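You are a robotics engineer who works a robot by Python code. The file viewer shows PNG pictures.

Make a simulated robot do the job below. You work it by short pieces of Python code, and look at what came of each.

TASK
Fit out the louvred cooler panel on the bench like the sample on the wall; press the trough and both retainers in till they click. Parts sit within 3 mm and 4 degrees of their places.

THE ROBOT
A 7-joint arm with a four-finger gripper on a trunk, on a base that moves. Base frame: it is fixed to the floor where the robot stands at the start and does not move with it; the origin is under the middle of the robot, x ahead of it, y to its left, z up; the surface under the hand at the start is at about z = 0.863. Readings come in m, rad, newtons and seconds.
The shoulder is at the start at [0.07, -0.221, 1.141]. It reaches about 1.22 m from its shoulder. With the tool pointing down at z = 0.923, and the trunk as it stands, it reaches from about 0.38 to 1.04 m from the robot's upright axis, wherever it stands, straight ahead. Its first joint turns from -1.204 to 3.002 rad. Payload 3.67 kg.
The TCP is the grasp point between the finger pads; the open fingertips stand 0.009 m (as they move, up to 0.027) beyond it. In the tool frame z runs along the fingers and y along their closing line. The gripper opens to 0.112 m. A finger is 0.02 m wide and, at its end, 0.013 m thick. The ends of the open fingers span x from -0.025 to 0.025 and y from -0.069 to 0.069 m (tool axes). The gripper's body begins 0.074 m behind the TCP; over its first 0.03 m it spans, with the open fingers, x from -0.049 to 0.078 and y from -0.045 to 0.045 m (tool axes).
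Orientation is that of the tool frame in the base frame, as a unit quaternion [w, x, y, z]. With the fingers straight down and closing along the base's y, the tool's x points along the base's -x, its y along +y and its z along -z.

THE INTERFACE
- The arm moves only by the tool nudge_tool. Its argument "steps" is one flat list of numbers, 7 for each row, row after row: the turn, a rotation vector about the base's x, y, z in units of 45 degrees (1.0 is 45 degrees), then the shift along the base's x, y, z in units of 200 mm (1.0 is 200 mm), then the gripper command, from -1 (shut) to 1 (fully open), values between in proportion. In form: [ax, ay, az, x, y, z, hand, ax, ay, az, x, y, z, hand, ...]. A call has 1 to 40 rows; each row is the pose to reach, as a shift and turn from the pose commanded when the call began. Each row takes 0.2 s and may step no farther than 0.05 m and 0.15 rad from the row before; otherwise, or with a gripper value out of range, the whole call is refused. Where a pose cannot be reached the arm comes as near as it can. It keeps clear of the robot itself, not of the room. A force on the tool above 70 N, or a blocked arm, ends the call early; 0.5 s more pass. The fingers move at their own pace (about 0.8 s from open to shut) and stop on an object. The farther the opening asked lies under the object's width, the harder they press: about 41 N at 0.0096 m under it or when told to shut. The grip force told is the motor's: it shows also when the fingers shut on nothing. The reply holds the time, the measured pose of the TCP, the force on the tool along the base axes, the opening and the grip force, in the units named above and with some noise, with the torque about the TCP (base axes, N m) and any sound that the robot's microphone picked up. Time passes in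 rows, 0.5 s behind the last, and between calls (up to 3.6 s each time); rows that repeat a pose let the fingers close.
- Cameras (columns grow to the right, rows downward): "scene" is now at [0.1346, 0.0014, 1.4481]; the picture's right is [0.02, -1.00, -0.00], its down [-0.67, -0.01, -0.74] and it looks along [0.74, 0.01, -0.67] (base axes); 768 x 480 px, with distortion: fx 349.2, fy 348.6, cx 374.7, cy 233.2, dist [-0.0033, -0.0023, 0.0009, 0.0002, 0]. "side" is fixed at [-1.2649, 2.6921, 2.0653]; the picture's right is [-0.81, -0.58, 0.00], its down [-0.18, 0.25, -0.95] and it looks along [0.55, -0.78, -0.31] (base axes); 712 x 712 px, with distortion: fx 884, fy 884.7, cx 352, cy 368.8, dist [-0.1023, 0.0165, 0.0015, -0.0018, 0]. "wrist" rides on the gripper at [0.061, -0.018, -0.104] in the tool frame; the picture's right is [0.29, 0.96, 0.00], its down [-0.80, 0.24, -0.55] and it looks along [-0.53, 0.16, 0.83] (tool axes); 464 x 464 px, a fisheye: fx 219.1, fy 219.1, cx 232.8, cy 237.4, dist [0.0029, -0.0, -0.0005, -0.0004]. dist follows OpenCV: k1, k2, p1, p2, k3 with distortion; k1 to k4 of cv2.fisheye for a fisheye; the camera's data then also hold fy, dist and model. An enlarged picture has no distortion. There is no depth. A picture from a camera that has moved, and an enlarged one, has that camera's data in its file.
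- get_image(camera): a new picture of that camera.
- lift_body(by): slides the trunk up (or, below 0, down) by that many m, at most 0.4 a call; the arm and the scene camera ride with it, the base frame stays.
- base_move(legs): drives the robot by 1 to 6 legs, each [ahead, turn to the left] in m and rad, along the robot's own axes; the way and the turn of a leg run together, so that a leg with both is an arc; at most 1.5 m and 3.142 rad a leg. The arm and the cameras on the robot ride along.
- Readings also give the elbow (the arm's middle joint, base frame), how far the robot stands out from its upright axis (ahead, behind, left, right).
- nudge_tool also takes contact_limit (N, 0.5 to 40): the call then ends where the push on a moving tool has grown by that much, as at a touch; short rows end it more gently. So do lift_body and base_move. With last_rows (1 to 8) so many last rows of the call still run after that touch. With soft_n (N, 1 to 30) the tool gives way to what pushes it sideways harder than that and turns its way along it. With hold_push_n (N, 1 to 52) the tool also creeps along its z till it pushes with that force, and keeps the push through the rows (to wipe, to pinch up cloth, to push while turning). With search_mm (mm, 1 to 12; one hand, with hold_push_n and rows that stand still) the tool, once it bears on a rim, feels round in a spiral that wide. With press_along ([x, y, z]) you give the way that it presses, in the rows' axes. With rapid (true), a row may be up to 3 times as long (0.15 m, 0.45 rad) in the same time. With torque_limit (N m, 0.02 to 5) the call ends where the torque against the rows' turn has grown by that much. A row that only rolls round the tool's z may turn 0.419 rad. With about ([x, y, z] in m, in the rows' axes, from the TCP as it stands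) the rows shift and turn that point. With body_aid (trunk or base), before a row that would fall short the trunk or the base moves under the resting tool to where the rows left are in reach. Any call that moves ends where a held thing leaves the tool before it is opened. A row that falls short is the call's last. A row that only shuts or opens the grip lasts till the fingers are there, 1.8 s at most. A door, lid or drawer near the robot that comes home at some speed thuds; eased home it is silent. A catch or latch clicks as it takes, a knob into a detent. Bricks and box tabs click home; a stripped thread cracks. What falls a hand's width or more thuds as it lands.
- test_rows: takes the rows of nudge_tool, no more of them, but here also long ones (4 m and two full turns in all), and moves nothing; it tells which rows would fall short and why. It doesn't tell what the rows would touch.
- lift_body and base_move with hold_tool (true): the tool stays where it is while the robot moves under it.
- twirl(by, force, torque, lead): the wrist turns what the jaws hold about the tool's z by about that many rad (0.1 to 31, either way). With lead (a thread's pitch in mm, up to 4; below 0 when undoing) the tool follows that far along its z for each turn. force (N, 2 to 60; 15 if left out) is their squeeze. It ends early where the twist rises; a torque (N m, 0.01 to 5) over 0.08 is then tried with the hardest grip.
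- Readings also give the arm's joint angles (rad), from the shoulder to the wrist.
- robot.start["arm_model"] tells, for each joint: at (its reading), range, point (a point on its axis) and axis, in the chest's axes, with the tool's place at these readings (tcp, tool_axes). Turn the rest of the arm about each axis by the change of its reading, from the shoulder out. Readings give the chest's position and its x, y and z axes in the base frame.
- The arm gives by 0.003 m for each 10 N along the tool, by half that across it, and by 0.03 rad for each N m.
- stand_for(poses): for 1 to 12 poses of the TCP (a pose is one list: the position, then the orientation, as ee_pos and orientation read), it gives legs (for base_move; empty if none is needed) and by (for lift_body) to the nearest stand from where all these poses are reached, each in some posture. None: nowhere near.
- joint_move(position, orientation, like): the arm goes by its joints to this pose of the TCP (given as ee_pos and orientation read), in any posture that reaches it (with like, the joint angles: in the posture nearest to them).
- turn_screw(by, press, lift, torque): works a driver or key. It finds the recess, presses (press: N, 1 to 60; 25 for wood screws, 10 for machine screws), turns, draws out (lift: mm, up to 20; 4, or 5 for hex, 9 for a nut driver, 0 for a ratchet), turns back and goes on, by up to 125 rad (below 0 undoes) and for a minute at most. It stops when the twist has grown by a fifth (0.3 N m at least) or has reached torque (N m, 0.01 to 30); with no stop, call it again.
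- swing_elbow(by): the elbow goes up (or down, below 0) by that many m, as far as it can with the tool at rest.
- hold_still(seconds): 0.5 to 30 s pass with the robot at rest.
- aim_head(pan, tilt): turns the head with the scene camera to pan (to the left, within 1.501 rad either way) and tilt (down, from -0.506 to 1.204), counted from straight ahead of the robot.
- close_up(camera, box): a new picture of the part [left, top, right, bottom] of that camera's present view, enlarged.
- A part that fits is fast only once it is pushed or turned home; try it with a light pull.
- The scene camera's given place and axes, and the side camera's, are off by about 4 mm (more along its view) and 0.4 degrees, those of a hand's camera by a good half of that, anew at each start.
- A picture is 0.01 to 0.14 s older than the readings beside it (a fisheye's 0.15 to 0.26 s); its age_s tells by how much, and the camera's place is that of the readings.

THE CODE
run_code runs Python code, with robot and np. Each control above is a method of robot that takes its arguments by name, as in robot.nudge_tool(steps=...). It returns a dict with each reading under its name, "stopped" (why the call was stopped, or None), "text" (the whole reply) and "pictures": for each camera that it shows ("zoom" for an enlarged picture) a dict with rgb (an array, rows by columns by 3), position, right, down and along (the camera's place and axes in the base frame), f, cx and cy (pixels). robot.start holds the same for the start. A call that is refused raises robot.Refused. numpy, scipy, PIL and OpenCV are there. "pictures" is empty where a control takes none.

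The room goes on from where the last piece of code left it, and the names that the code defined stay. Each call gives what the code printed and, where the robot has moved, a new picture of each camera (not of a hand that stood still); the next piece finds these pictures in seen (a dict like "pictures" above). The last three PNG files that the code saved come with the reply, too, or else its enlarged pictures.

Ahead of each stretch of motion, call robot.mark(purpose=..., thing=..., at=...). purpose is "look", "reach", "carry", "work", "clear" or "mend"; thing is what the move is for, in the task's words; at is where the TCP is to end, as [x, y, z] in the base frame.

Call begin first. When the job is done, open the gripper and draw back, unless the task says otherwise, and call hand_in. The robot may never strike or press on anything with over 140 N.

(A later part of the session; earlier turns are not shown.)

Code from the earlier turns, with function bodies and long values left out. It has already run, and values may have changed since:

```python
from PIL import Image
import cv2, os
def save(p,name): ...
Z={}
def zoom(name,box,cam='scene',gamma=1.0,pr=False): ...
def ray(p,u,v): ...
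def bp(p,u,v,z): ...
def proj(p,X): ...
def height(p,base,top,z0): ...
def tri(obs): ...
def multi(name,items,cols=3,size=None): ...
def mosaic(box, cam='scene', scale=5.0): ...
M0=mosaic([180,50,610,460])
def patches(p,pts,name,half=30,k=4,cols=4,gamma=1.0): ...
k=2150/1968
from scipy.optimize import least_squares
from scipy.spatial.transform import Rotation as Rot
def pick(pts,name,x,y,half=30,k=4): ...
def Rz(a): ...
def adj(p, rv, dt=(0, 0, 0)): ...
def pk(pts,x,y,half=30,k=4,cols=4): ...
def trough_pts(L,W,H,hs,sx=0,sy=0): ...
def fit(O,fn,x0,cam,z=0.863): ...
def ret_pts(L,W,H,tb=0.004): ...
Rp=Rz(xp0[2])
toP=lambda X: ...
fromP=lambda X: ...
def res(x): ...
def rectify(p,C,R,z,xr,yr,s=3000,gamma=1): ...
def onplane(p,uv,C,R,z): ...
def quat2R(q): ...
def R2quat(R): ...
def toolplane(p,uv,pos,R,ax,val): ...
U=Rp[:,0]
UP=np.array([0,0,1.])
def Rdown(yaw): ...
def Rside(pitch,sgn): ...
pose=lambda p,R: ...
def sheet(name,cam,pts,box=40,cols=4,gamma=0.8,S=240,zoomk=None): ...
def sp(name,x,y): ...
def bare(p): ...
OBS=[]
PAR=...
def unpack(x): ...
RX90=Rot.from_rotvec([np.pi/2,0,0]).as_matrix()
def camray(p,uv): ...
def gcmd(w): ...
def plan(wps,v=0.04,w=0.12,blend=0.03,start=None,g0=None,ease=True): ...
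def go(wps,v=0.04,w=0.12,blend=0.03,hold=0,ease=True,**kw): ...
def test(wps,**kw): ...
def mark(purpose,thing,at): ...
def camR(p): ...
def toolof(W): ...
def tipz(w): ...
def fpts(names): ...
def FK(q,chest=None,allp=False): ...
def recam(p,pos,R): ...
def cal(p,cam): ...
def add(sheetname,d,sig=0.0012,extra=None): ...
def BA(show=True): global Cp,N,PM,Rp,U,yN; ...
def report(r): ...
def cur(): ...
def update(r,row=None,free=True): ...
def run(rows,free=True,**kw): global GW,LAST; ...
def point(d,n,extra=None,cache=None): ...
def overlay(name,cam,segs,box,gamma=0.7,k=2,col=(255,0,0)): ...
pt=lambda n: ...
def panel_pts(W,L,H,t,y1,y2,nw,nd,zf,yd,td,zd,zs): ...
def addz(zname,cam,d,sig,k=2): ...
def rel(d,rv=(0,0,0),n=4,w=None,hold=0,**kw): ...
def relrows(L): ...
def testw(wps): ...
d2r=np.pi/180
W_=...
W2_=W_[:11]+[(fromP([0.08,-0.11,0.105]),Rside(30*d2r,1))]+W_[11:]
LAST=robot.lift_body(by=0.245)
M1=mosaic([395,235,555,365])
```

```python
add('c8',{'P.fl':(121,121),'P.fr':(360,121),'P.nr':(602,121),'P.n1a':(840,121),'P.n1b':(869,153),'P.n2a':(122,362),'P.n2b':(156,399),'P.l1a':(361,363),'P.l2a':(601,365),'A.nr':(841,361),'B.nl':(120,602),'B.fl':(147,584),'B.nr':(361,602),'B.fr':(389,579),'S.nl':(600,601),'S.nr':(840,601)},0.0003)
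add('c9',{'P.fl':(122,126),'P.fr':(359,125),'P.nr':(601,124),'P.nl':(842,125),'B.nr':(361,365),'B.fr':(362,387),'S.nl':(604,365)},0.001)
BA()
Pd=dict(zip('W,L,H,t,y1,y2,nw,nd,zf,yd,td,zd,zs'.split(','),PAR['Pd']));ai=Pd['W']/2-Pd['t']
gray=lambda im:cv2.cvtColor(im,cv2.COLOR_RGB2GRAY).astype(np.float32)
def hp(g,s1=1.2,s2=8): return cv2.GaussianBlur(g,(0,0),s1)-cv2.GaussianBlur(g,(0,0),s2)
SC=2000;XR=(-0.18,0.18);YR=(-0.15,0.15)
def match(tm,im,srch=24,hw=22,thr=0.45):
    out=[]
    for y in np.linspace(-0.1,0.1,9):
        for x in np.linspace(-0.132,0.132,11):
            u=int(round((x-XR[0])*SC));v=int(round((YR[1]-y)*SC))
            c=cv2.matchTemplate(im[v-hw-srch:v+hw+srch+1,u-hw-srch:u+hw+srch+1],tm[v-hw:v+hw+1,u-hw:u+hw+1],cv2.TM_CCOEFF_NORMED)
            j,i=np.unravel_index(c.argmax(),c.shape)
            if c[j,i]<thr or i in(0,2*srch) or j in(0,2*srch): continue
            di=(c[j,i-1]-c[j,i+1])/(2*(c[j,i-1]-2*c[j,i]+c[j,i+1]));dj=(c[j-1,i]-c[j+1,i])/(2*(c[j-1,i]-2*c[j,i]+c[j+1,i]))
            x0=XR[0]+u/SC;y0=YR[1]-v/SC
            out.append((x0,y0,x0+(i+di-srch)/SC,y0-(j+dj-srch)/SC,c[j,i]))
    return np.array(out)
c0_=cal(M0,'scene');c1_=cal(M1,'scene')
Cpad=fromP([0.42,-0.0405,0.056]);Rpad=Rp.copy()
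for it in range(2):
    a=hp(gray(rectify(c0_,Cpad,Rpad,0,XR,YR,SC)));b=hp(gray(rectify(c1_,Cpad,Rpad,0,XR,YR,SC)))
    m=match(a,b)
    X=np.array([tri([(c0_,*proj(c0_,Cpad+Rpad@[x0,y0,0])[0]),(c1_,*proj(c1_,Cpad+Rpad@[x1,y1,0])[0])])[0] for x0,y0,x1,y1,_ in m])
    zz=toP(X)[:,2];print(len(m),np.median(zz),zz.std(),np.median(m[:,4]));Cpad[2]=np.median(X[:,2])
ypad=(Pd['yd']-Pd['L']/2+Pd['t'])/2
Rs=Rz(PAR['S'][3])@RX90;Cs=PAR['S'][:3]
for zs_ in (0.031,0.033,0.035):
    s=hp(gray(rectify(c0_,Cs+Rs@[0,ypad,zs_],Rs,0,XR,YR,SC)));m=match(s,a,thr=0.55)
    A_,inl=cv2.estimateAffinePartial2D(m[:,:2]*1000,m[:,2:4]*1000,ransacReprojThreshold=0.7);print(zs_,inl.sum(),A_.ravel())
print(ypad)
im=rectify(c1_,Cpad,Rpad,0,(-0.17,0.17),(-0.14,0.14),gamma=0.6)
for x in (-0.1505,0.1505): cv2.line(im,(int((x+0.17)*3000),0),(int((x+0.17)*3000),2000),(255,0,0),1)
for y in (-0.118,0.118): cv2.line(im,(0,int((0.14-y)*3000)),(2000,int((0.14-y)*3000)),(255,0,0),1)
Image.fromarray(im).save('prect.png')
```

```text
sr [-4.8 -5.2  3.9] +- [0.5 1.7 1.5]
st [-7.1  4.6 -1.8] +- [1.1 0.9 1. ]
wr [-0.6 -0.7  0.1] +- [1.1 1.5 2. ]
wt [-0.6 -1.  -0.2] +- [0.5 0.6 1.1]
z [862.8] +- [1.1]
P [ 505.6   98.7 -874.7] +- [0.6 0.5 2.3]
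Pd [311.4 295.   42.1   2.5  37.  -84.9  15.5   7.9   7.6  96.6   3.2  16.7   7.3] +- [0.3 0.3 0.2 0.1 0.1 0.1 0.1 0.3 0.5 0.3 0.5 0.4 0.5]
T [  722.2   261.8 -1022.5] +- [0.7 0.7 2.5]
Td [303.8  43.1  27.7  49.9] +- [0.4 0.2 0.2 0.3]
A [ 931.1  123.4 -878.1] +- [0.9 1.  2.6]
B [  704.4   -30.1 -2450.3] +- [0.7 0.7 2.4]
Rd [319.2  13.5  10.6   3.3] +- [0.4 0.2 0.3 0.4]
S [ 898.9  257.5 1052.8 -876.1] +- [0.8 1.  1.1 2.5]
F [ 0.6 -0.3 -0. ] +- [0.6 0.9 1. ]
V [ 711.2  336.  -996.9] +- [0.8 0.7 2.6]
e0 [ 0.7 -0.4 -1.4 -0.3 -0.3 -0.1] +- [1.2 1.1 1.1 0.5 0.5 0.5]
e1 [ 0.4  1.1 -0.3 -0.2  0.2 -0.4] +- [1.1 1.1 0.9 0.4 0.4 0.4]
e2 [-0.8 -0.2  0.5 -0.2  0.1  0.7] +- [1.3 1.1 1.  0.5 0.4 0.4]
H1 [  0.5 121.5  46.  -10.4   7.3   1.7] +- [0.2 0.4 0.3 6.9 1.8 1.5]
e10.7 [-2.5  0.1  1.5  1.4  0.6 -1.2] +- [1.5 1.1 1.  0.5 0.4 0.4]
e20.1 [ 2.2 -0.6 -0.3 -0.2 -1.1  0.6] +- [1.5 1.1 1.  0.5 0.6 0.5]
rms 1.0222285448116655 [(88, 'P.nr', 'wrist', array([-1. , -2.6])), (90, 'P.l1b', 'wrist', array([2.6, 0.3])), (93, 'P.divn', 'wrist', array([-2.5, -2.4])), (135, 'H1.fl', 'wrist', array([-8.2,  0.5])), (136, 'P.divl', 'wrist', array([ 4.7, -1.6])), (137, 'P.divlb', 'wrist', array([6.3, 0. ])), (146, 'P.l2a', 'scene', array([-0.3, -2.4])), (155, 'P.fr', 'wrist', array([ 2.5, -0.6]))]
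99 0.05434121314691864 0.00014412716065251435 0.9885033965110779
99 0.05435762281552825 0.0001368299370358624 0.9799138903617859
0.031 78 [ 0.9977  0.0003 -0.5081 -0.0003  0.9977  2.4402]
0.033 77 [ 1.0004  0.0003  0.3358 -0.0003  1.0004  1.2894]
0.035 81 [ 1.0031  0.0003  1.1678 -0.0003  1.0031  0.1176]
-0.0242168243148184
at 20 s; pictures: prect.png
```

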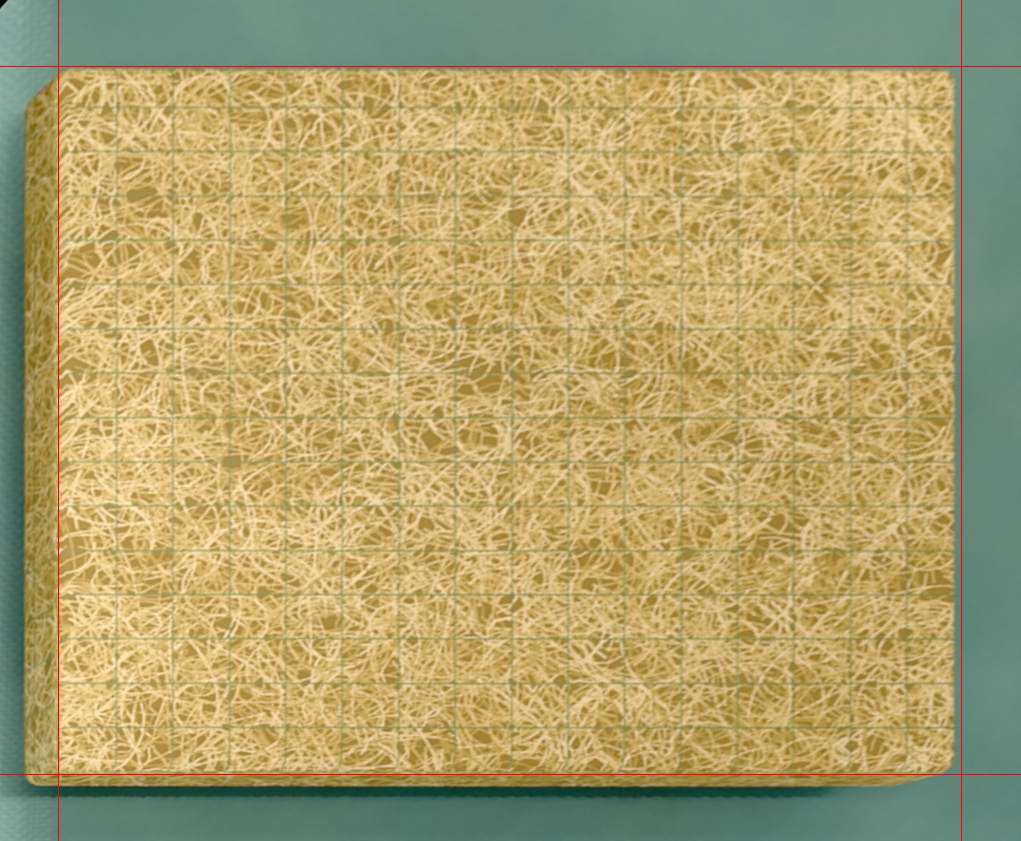

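```python
del OBS[135:138];BA(False)
Pd=dict(zip('W,L,H,t,y1,y2,nw,nd,zf,yd,td,zd,zs'.split(','),PAR['Pd']));ai=Pd['W']/2-Pd['t'];print(PAR['Pd']*1000)
Cpad=Cpad+Rpad@[0.0004,0.0009,0];TPL=hp(gray(rectify(c1_,Cpad,Rpad,0,XR,YR,SC)));cp=toP(Cpad);print(cp)
ne=cp[1]-0.118
wps=[(fromP([0.25,-0.1,0.22]),Rside(48*d2r,1),0.038),(fromP([cp[0]-0.01,ne-0.055,0.095]),Rside(8*d2r,1),0.038),(fromP([cp[0],ne-0.05,0.044]),Rside(0,1),0.038)]
test(wps)
mark('reach','pad',fromP([cp[0],ne-0.004,0.042]))
r=go(wps,v=0.042,blend=0.03)
zoom('sz',[400,235,600,430],gamma=0.7)
```

```text
[311.4444 295.0636  42.0655   2.4517  36.9997 -84.9487  15.5133   7.944    7.521   97.3518   2.4946  16.6696   6.8134]
[ 0.4204 -0.0397  0.0544]
18 every row is in reach
t 25.1 stop: None | est [ 419.2 -209.2   44.1] read [ 419.  -209.4   44. ] cam [ 419.8 -208.7   44.7] x [-1.      0.003   0.0036] z [0.003  1.     0.0039] 
   F [ 0.3 -0.9  0.6] M [ 0.02 -0.01  0.02] w 0.0384 0.0 q [1.047, 1.271, 1.108, 1.834, -1.909, 0.859, 1.424] {}
at 25 s; pictures: scene, wrist, side, sz.png
```

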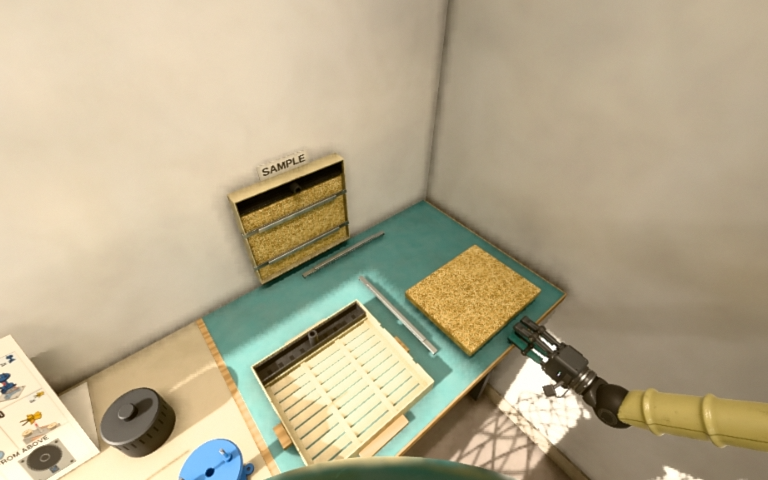

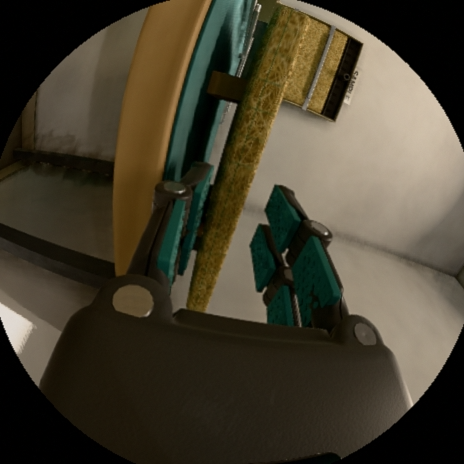

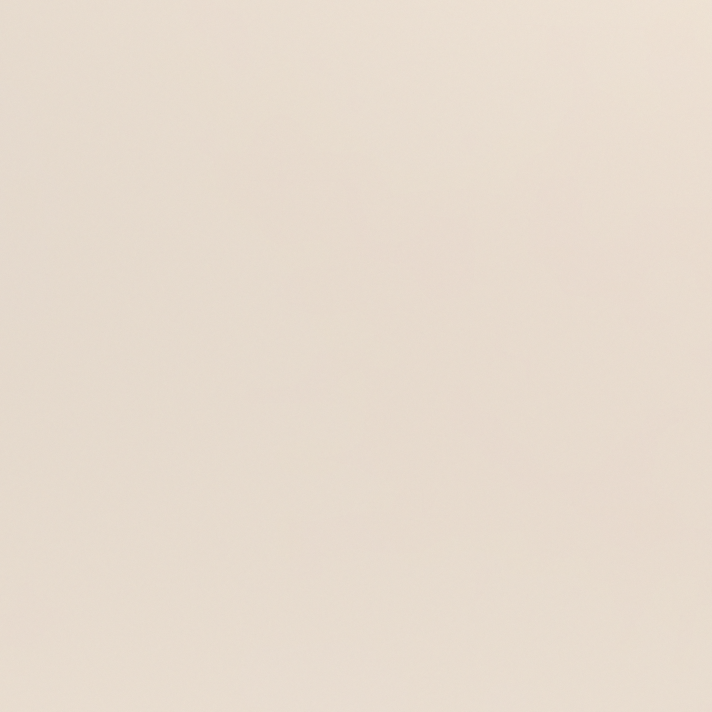

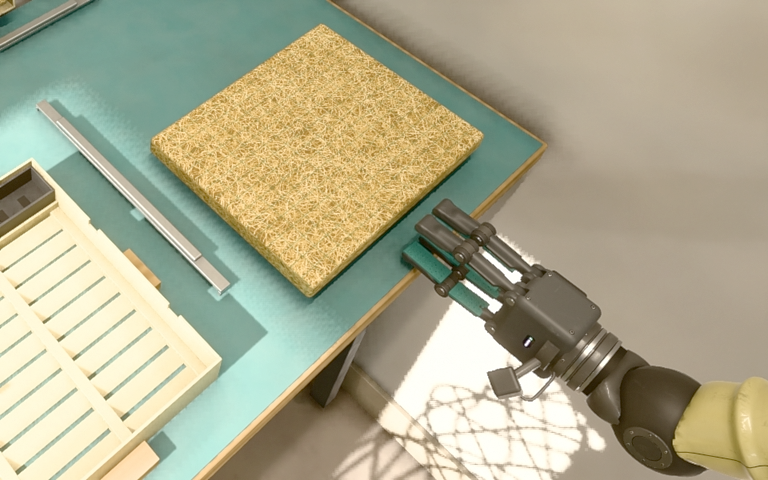

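```python
def padpose(cam,C,R,prior=None,verbose=True):
    for it in range(2):
        b=hp(gray(rectify(cam,C,R,0,XR,YR,SC)));m=match(TPL,b,thr=0.6)
        uv=proj(cam,np.c_[m[:,2:4],np.zeros(len(m))]@R.T+C);X0=np.c_[m[:,:2],np.zeros(len(m))]
        def res(x):
            e=(proj(cam,X0@(Rot.from_rotvec(x[3:]).as_matrix()@R).T+C+x[:3])-uv).ravel()/0.3
            return e
        r=least_squares(res,np.zeros(6),loss='soft_l1',x_scale=0.001);C=C+r.x[:3];R=Rot.from_rotvec(r.x[3:]).as_matrix()@R
    if verbose: print('pad n',len(m),'res',np.median(np.abs(r.fun))*0.3,'C',toP(C)*1000,'rot',Rot.from_matrix(Rp.T@R).as_rotvec())
    return C,R
_=padpose(cal(mosaic([395,235,555,365]),'scene'),Cpad,Rpad)
segs=[(fromP([0.27,ne,z]),fromP([0.57,ne,z])) for z in (0.0544,0.0294)]+[(fromP([0.2,-0.201,0]),fromP([0.6,-0.201,0]),(0,0,255))]
q=overlay('wz','wrist',segs,[140,50,320,290],gamma=0.55)
print('batten',toP(bp(cal(robot.get_image(camera='wrist')['pictures']['wrist'],'wrist'),207,92,PAR['z'][0])))
testw(W2_[3:])
```

```text
pad n 99 res 0.0076586035381467354 C [420.317  -39.6316  54.3814] rot [-0.     -0.0001  0.0001]
batten [ 0.3496 -0.1141  0.    ]
every row is in reach
at 25 s; pictures: scene, wrist, side, wz.png
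```

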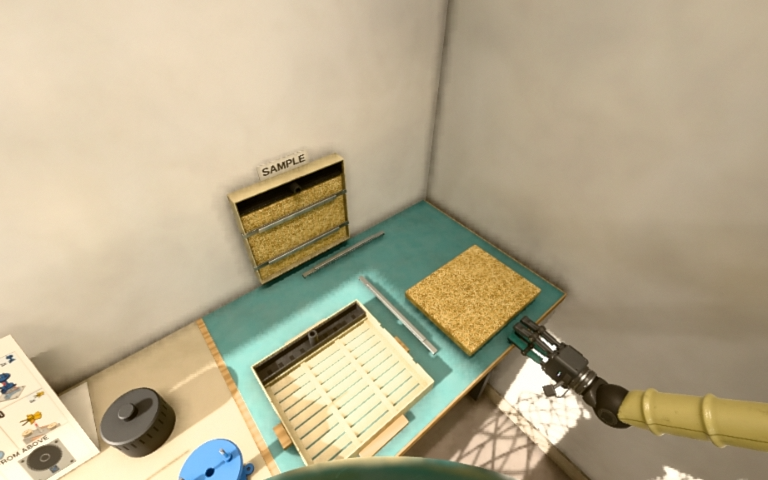

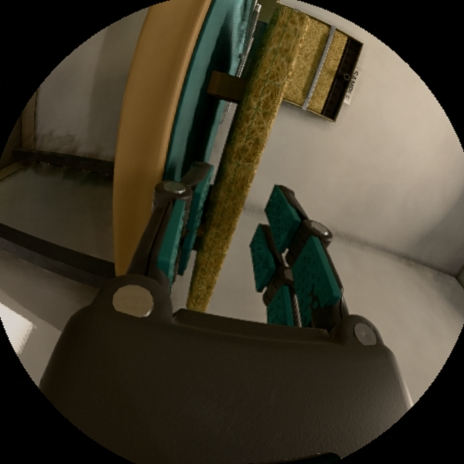

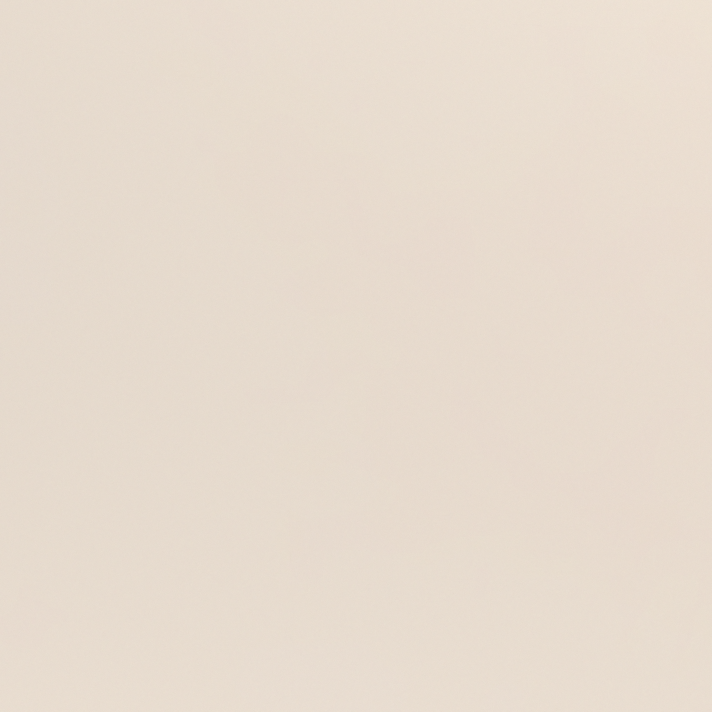

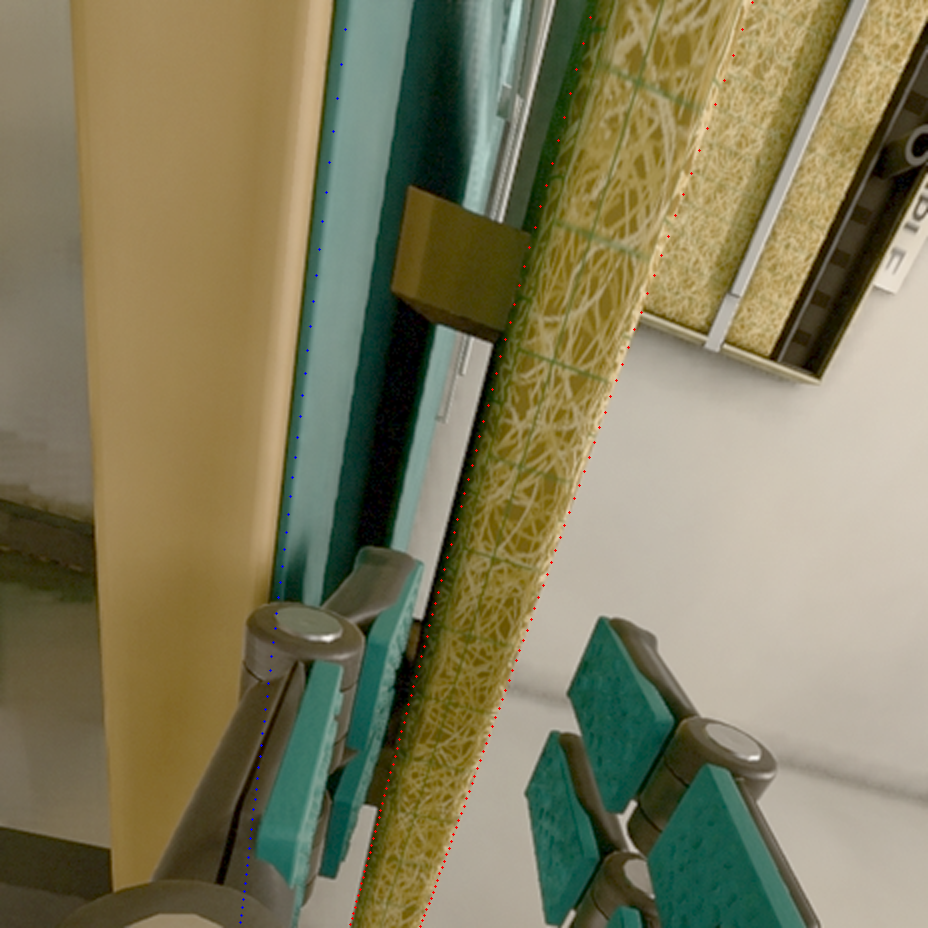

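```python
rows=plan([(fromP([cp[0],ne-0.004,0.042]),Rside(0,1),0.035)],v=0.02)
last=rows[-1].copy();last[6]=-1
r=run(np.r_[rows,[last]])
Cg,Rg=padpose(cal(mosaic([395,235,555,365]),'scene'),Cpad,Rpad)
zoom('wz',[140,100,320,290],cam='wrist',gamma=0.55)
```

```text
t 26.9 stop: None | est [ 420.5 -160.7   42.6] read [ 420.3 -159.8   43. ] cam [ 421.7 -160.7   43.5] x [-1.      0.0007 -0.0013] z [0.0007 1.     0.0015] 
   F [ 0.4 -1.7  3.6] M [ 0.03  0.   -0.03] w 0.0253 40.9 q [1.045, 1.201, 1.15, 1.801, -1.855, 0.819, 1.395] {}
pad n 96 res 0.008895684187194774 C [420.3438 -39.5166  54.6211] rot [ 0.0024 -0.0001 -0.0002]
at 27 s; pictures: scene, wrist, side, wz.png
```

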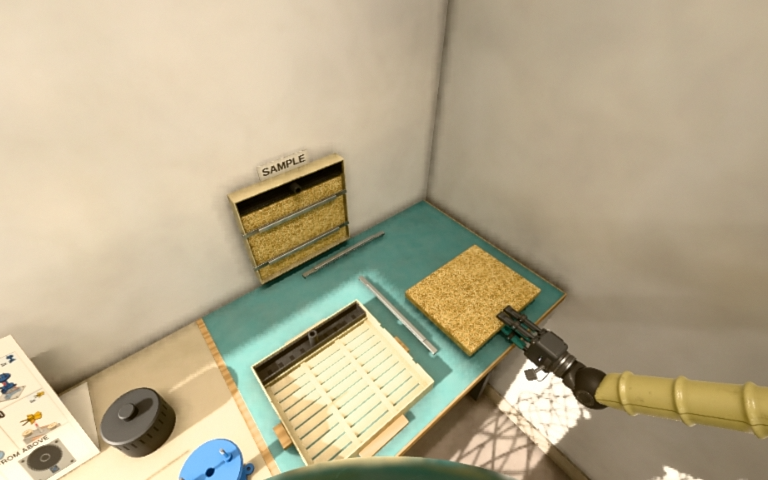

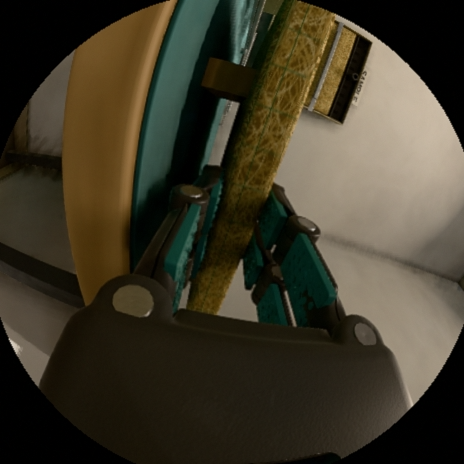

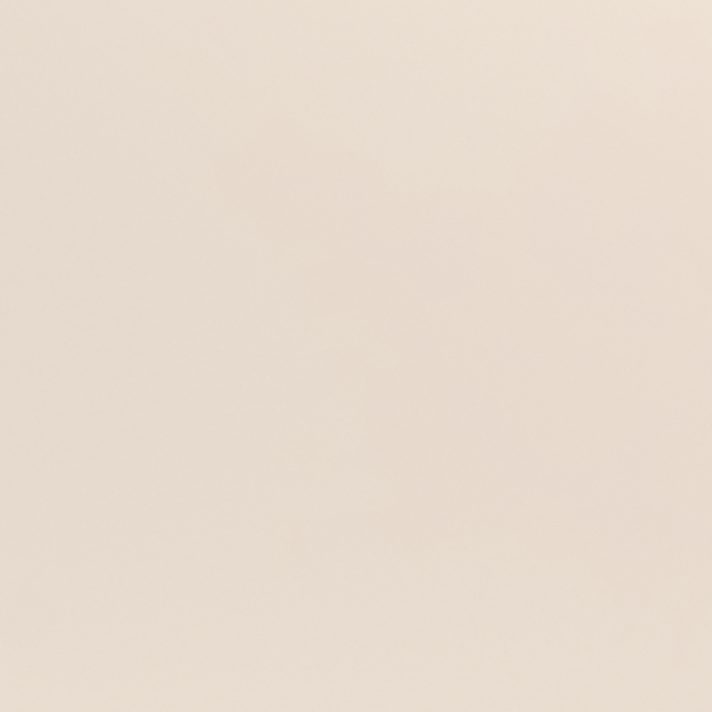

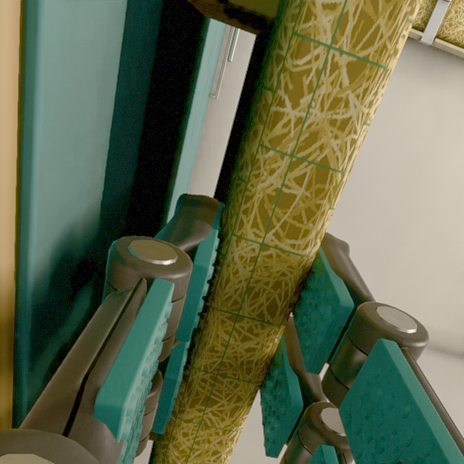

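```python
p,R=cur();Cin=(Cg-p)@R;Rin=R.T@Rg
def padnow():
    global Cin,Rin
    p,R=cur();C=p+R@Cin;RR=R@Rin
    S=cal(robot.get_image(camera='scene')['pictures']['scene'],'scene')
    uv=proj(S,np.array([[x,y,0] for x in (-0.16,0.16) for y in (-0.13,0.13)])@RR.T+C)
    box=[int(uv[:,0].min()),int(uv[:,1].min()),int(uv[:,0].max()),int(min(478,uv[:,1].max()))]
    C,RR=padpose(cal(mosaic(box),'scene'),C,RR);Cin=(C-p)@R;Rin=R.T@RR
    print('in hand',Cin*1000,'bottom corners',np.round([toP(C+RR@[x,y,-0.026])*1000 for x in (-0.1503,0.1503) for y in (-0.1182,0.1182)],1).tolist())
    return C,RR
mark('carry','pad',fromP([0,-0.138,0.07]))
r=go([(fromP([cp[0],ne-0.003,0.072]),Rside(0,1),0),(fromP([0.35,-0.158,0.09]),Rside(0,1),0)],v=0.025,blend=0.012)
Cg,Rg=padnow()
```

```text
t 28.7 stop: None | est [ 350.1 -157.9   89.7] read [ 349.9 -157.6   89. ] cam [ 351.1 -158.1   91. ] x [-1.      0.0002 -0.0012] z [ 0.0002  1.     -0.0018] 
   F [-0.3 -0.2 -0.4] M [-0.1  -0.01  0.02] w 0.0253 41.4 q [1.042, 1.253, 1.178, 2.011, -1.714, 0.749, 1.178] {}
pad n 96 res 0.011670333677727742 C [350.1614 -37.2648 101.3028] rot [-0.004  -0.0001 -0.0005]
in hand [ -0.0473  11.8059 120.5778] bottom corners [[199.8, -155.5, 75.8], [199.9, 80.9, 74.8], [500.4, -155.6, 75.8], [500.5, 80.8, 74.8]]
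at 29 s; pictures: scene, wrist, side, 299_zoom.png, 300_zoom.png, 301_zoom.png
```

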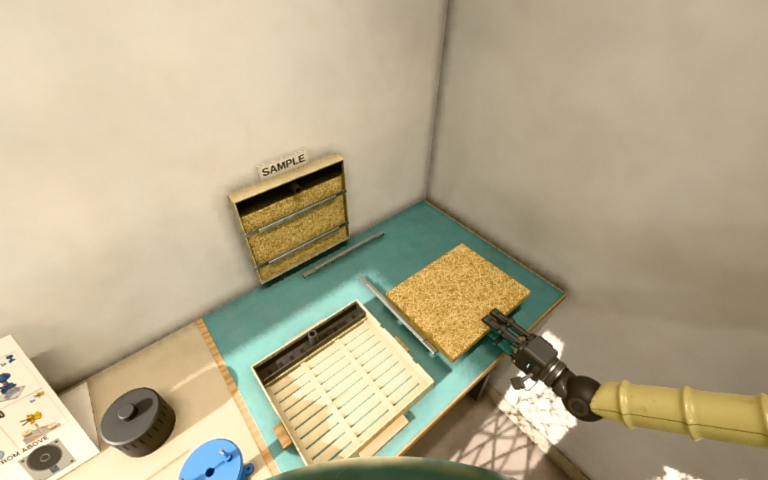

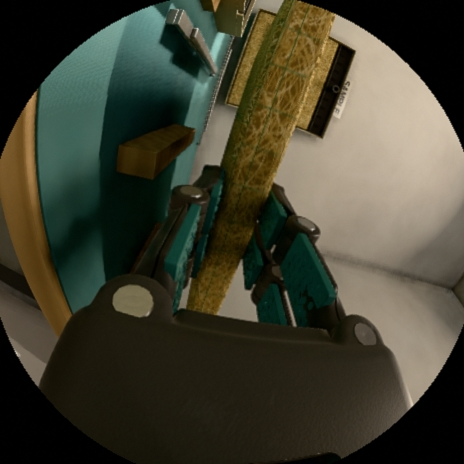

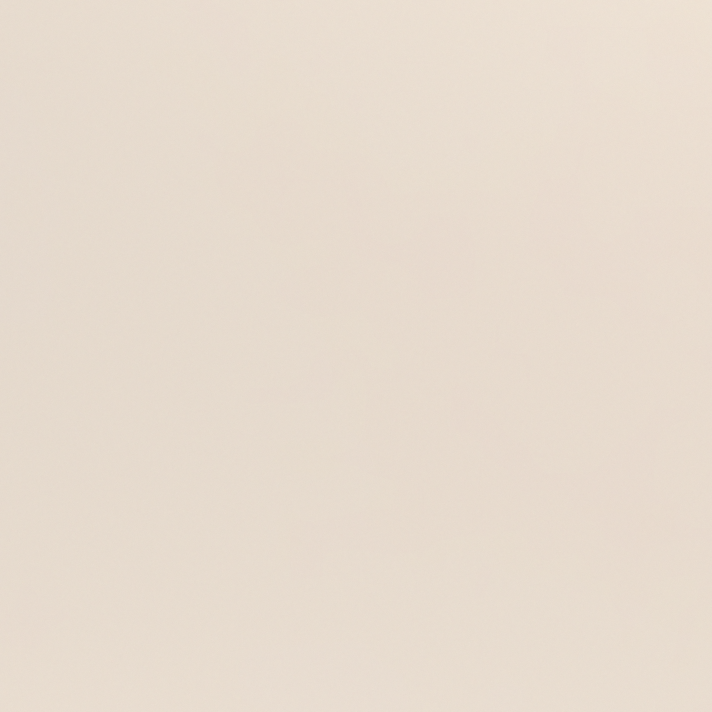

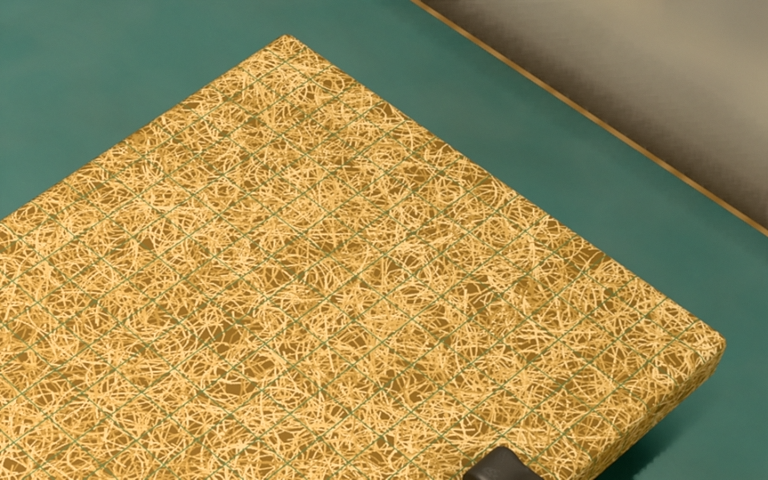

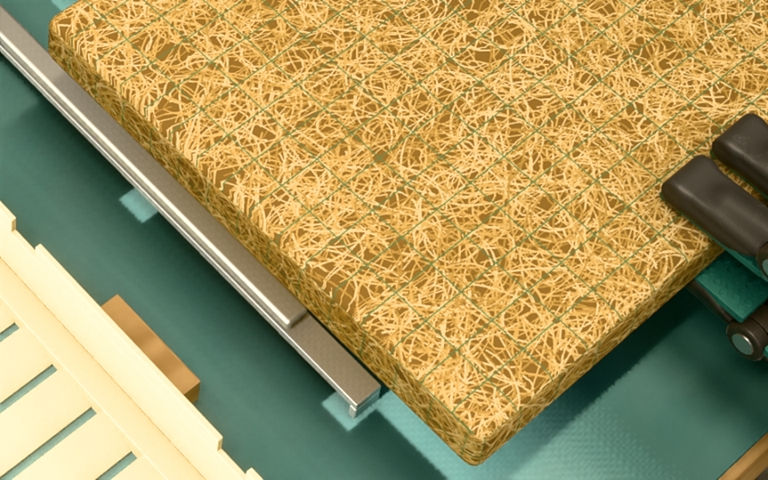

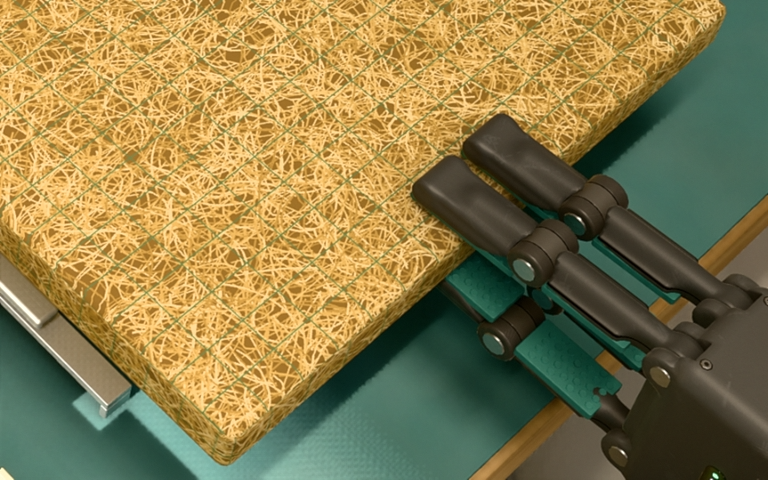

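```python
TH=0.0255
def tool_for_pad(nf,zf,pitch,u=0.):
    RR=Rp@Rot.from_rotvec([-pitch,0,0]).as_matrix()
    C=fromP([u,nf,zf])-RR@[0,0.1182,-TH]
    R=RR@Rin.T;return C-R@Cin,R
a,b=tool_for_pad(0.091,0.051,6*d2r);f_,fb=tool_for_pad(0.0945,0.0072,12.3*d2r);print(toP(a),toP(f_))
test([(a,b,0),(f_,fb,0)])
r=go([(a,b,0)],v=0.035)
Cg,Rg=padnow()
zoom('sz',[240,285,460,470],gamma=0.9)
```

```text
[-0.     -0.145   0.0893] [-0.     -0.1359  0.0712]
12 every row is in reach
t 31.7 stop: None | est [  -2.3 -143.2   90.8] read [  -2.6 -143.    90.9] cam [  -1.1 -143.8   90.8] x [-1.     -0.0025  0.0005] z [-0.0026  0.9946 -0.1042] 
   F [ 0.5 -0.2 -1.4] M [-0.08  0.03  0.  ] w 0.0253 40.1 q [0.768, 0.841, 1.124, 2.368, -1.147, 1.091, 0.18] {}
pad n 96 res 0.05839973763104922 C [ -2.0806 -22.0804  90.0301] rot [-0.1038  0.003   0.0029]
in hand [ -0.4762  11.8278 120.5577] bottom corners [[-152.1, -142.8, 76.9], [-152.8, 92.4, 52.4], [148.5, -141.9, 75.9], [147.8, 93.2, 51.4]]
at 32 s; pictures: scene, wrist, side, sz.png
```

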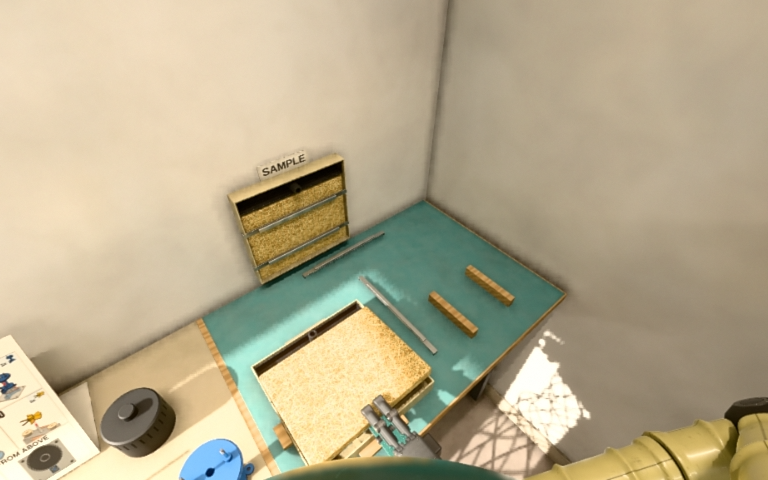

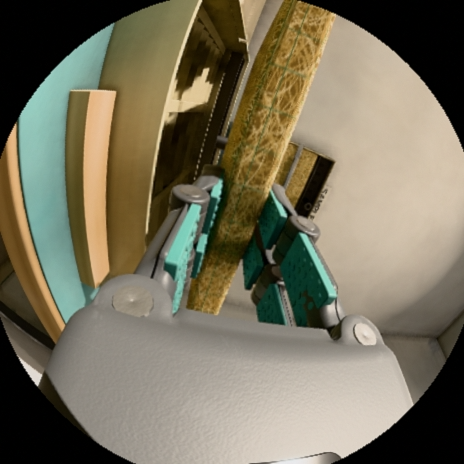

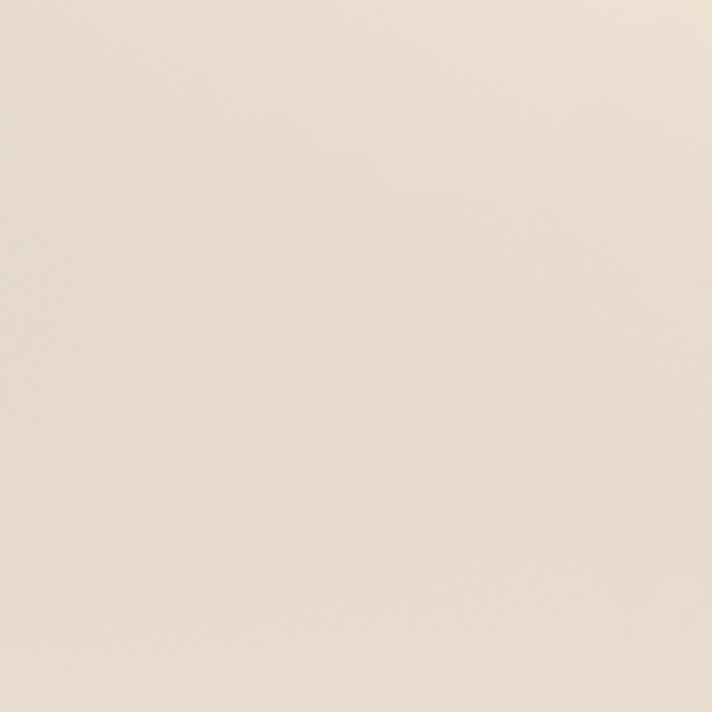

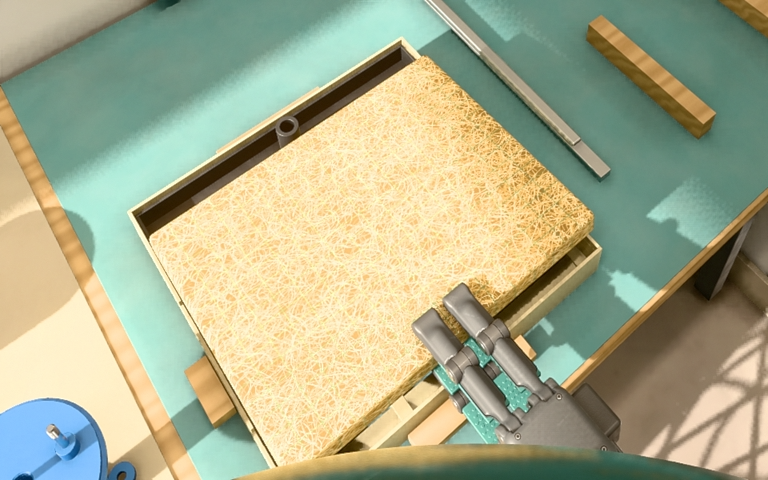

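```python
w1=tool_for_pad(0.0925,0.044,7*d2r);w2=tool_for_pad(0.0928,0.016,11.3*d2r);w3=tool_for_pad(0.0943,0.0082,12.3*d2r)
r=go([(*w1,0),(*w2,0),(*w3,0)],v=0.005,w=0.025,blend=0.001,contact_limit=3)
Cg,Rg=padnow()
zoom('sz',[240,285,460,470],gamma=1.2);zoom('wz',[100,120,280,300],cam='wrist',gamma=0.7)
```

```text
t 33.5 stop: None | est [   0.6 -137.1   72. ] read [   1.1 -138.3   71.3] cam [   2.6 -136.9   72.3] x [-1.     -0.0022 -0.0026] z [-0.0016  0.9779 -0.209 ] 
   F [-0.8 -0.9 -1.6] M [-0.12  0.03  0.  ] w 0.0253 40.6 q [0.784, 0.834, 1.131, 2.367, -1.005, 1.072, 0.119] {}
pad n 96 res 0.058848873342100205 C [  0.8043 -17.1151  58.6906] rot [-0.2072 -0.0012  0.0031]
in hand [ -0.4652  12.0911 120.0963] bottom corners [[-149.1, -138.6, 57.4], [-149.8, 92.7, 8.8], [151.5, -137.6, 57.7], [150.8, 93.7, 9.1]]
at 34 s; pictures: scene, wrist, side, sz.png, wz.png
```

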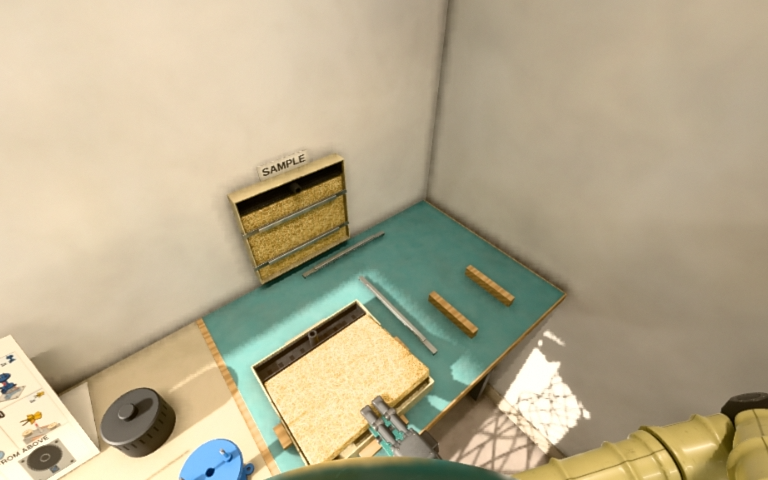

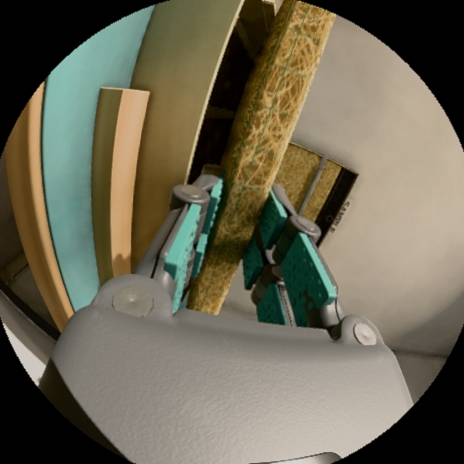

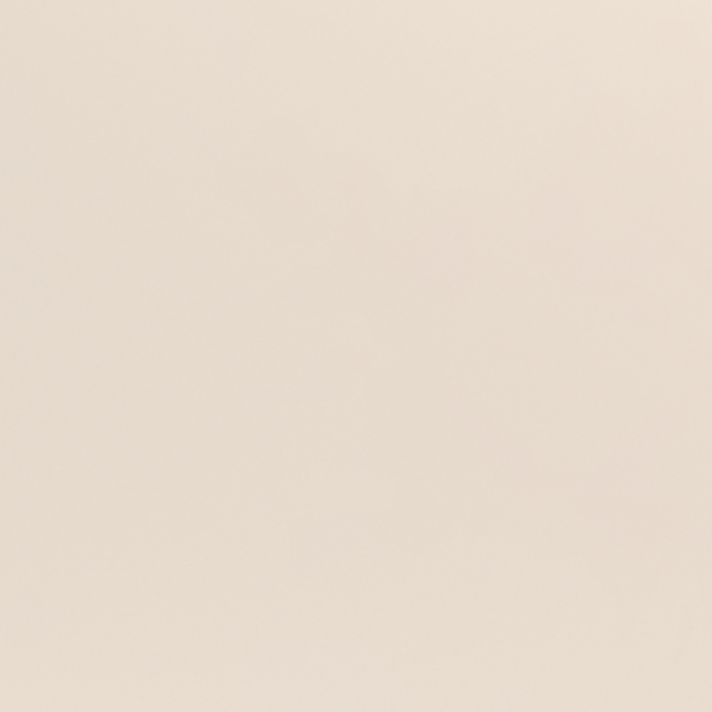

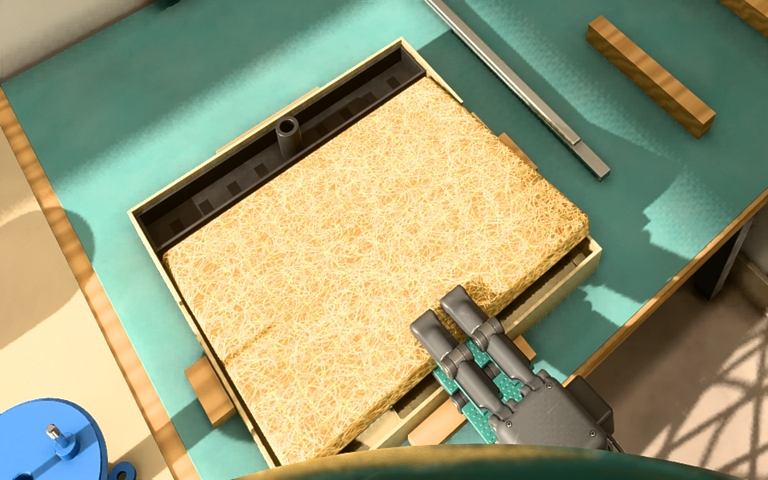

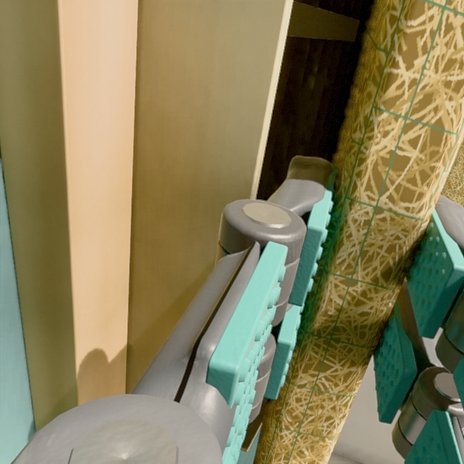

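```python
a,b=tool_for_pad(0.0945,0.0072,12.3*d2r)
def release_wps(pitch):
    c=a+b@[0,-0.0127,0.002];out=[]
    for pt_,back in [(0.5*(12.3+pitch),0.001),(pitch,0.007),(pitch,0.036)]:
        R=Rside(pt_*d2r,1);out.append((c-R@[0,-0.019,0.002+back],R,0.038))
    return out
for pitch in (30,27,24):
    p,R=cur();wp=release_wps(pitch)
    rows=plan([(a,b,0.03)]+wp,v=0.012,w=0.07,blend=0.002)
    txt=robot.test_rows(steps=[float(x) for x in rows.ravel()])['text'];print(pitch,txt)
    if 'every row' in txt: break
rows=plan([(a,b,0)],ease=False)
r0=rows[-1].copy();r1=r0.copy();r1[3:6]+=b[:,1]*0.0062/0.2;r1[6]=gcmd(0.038)
r=run(np.array([r0,r0,r1,r1]))
Cg,Rg=padpose(cal(mosaic([245,295,445,470]),'scene'),Cg,Rg)
print(np.round([toP(Cg+Rg@[x,y,-TH])*1000 for x in (-0.1503,0.1503) for y in (-0.1182,0.1182)],1).tolist())
zoom('wz',[100,120,320,300],cam='wrist',gamma=0.7)
```

```text
30 would fall short: row 9, 10 (row 9: joint 4 at its end (1 is at the shoulder); short by 0.009 m and 0.0 rad; the last pose is in reach with the trunk moved by -0.65 m; with body_aid the robot looks for a place from which the rows are in reach)
27 would fall short: row 10 (row 10: joint 4 at its end (1 is at the shoulder); short by 0.005 m and 0.0 rad; the last pose is in reach with the trunk moved by -0.7 m; with body_aid the robot looks for a place from which the rows are in reach)
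24 every row is in reach
t 34.5 stop: None | est [   0.  -134.1   77.1] read [   0.7 -134.1   76.4] cam [   1.7 -134.7   76.8] x [-1.      0.002  -0.0008] z [ 0.0021  0.9762 -0.2168] 
   F [ 0.6 -0.2  1.8] M [-0.05 -0.01 -0.01] w 0.0379 0.1 q [0.794, 0.827, 1.134, 2.381, -0.969, 1.084, 0.098] {}
pad n 94 res 0.06398545600063699 C [  0.7995 -15.8929  57.1856] rot [-0.2132 -0.0002 -0.0006]
[[-149.6, -136.7, 57.2], [-149.4, 94.3, 7.2], [151.0, -136.9, 57.3], [151.2, 94.2, 7.3]]
at 35 s; pictures: scene, wrist, side, wz.png
```

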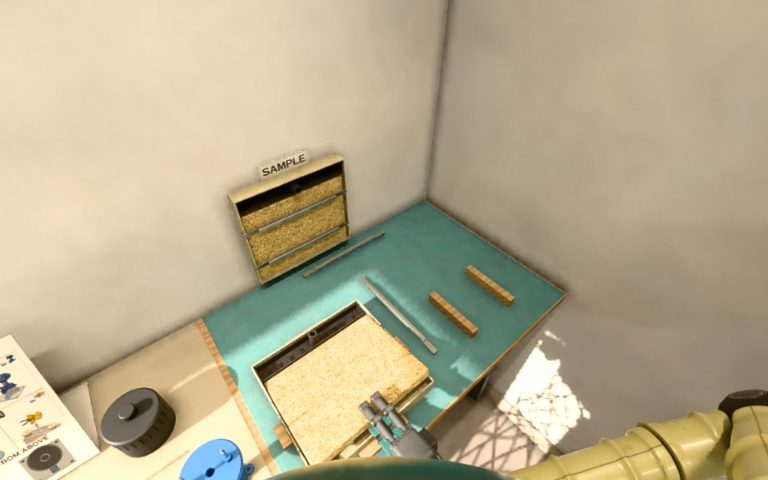

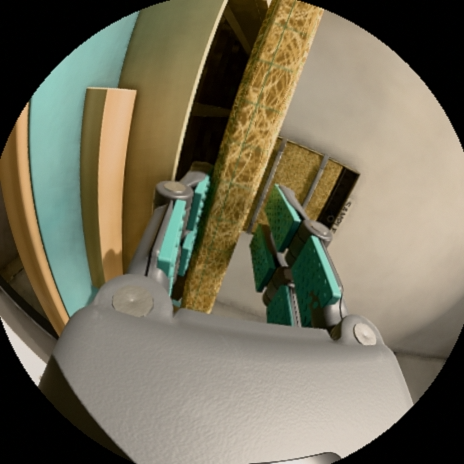

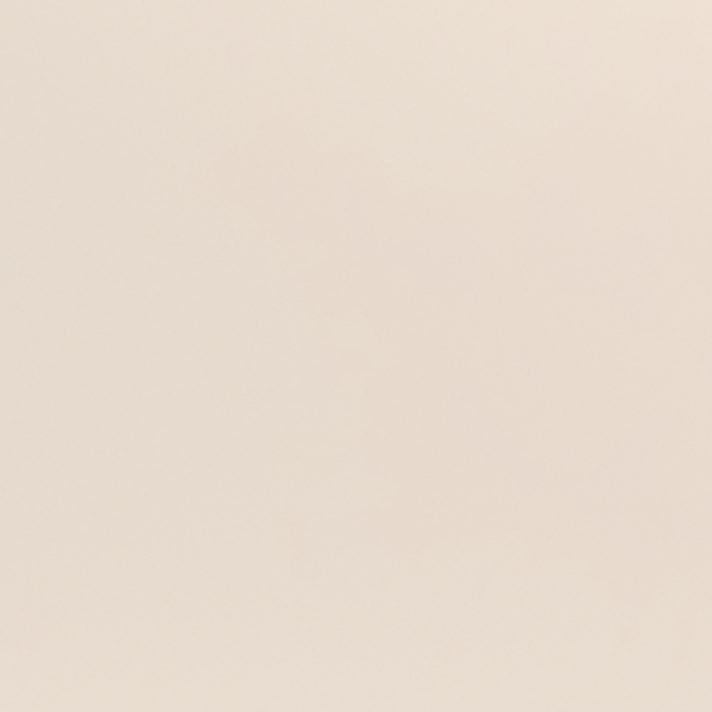

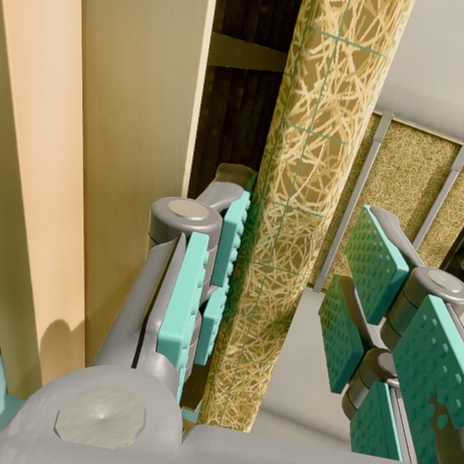

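```python
wp=[(p_+UP*0.0007-U*0.0005,R_,w_) for p_,R_,w_ in release_wps(24)]
mark('clear','pad',wp[-1][0])
r=go(wp,v=0.012,w=0.07,blend=0.002)
zoom('sz',[240,285,460,470],gamma=1.2)
try:
    Cg,Rg=padpose(cal(mosaic([245,295,445,470]),'scene'),fromP([0,-0.024,0.0327]),Rp)
    print(np.round([toP(Cg+Rg@[x,y,-TH])*1000 for x in (-0.1503,0.1503) for y in (-0.1182,0.1182)],1).tolist())
except Exception as e: print(e)
```

```text
t 36.4 stop: None | est [  -1.3 -163.5   92.1] read [  -1.7 -164.1   92.1] cam [  -1.1 -162.9   92.4] x [-1.      0.0012 -0.    ] z [ 0.0012  0.9142 -0.4052] 
   F [ 0.2 -0.4 -0.6] M [ 0.02 -0.01 -0.01] w 0.0386 0.5 q [0.85, 0.86, 1.114, 2.506, -0.691, 1.138, -0.066] {}
pad n 96 res 0.0602967805557455 C [  0.4801 -29.1208  60.7085] rot [-0.2462  0.0023 -0.0183]
[[-152.0, -147.2, 64.8], [-147.8, 82.1, 7.2], [148.5, -152.7, 64.8], [152.8, 76.5, 7.2]]
at 36 s; pictures: scene, wrist, side, sz.png
```

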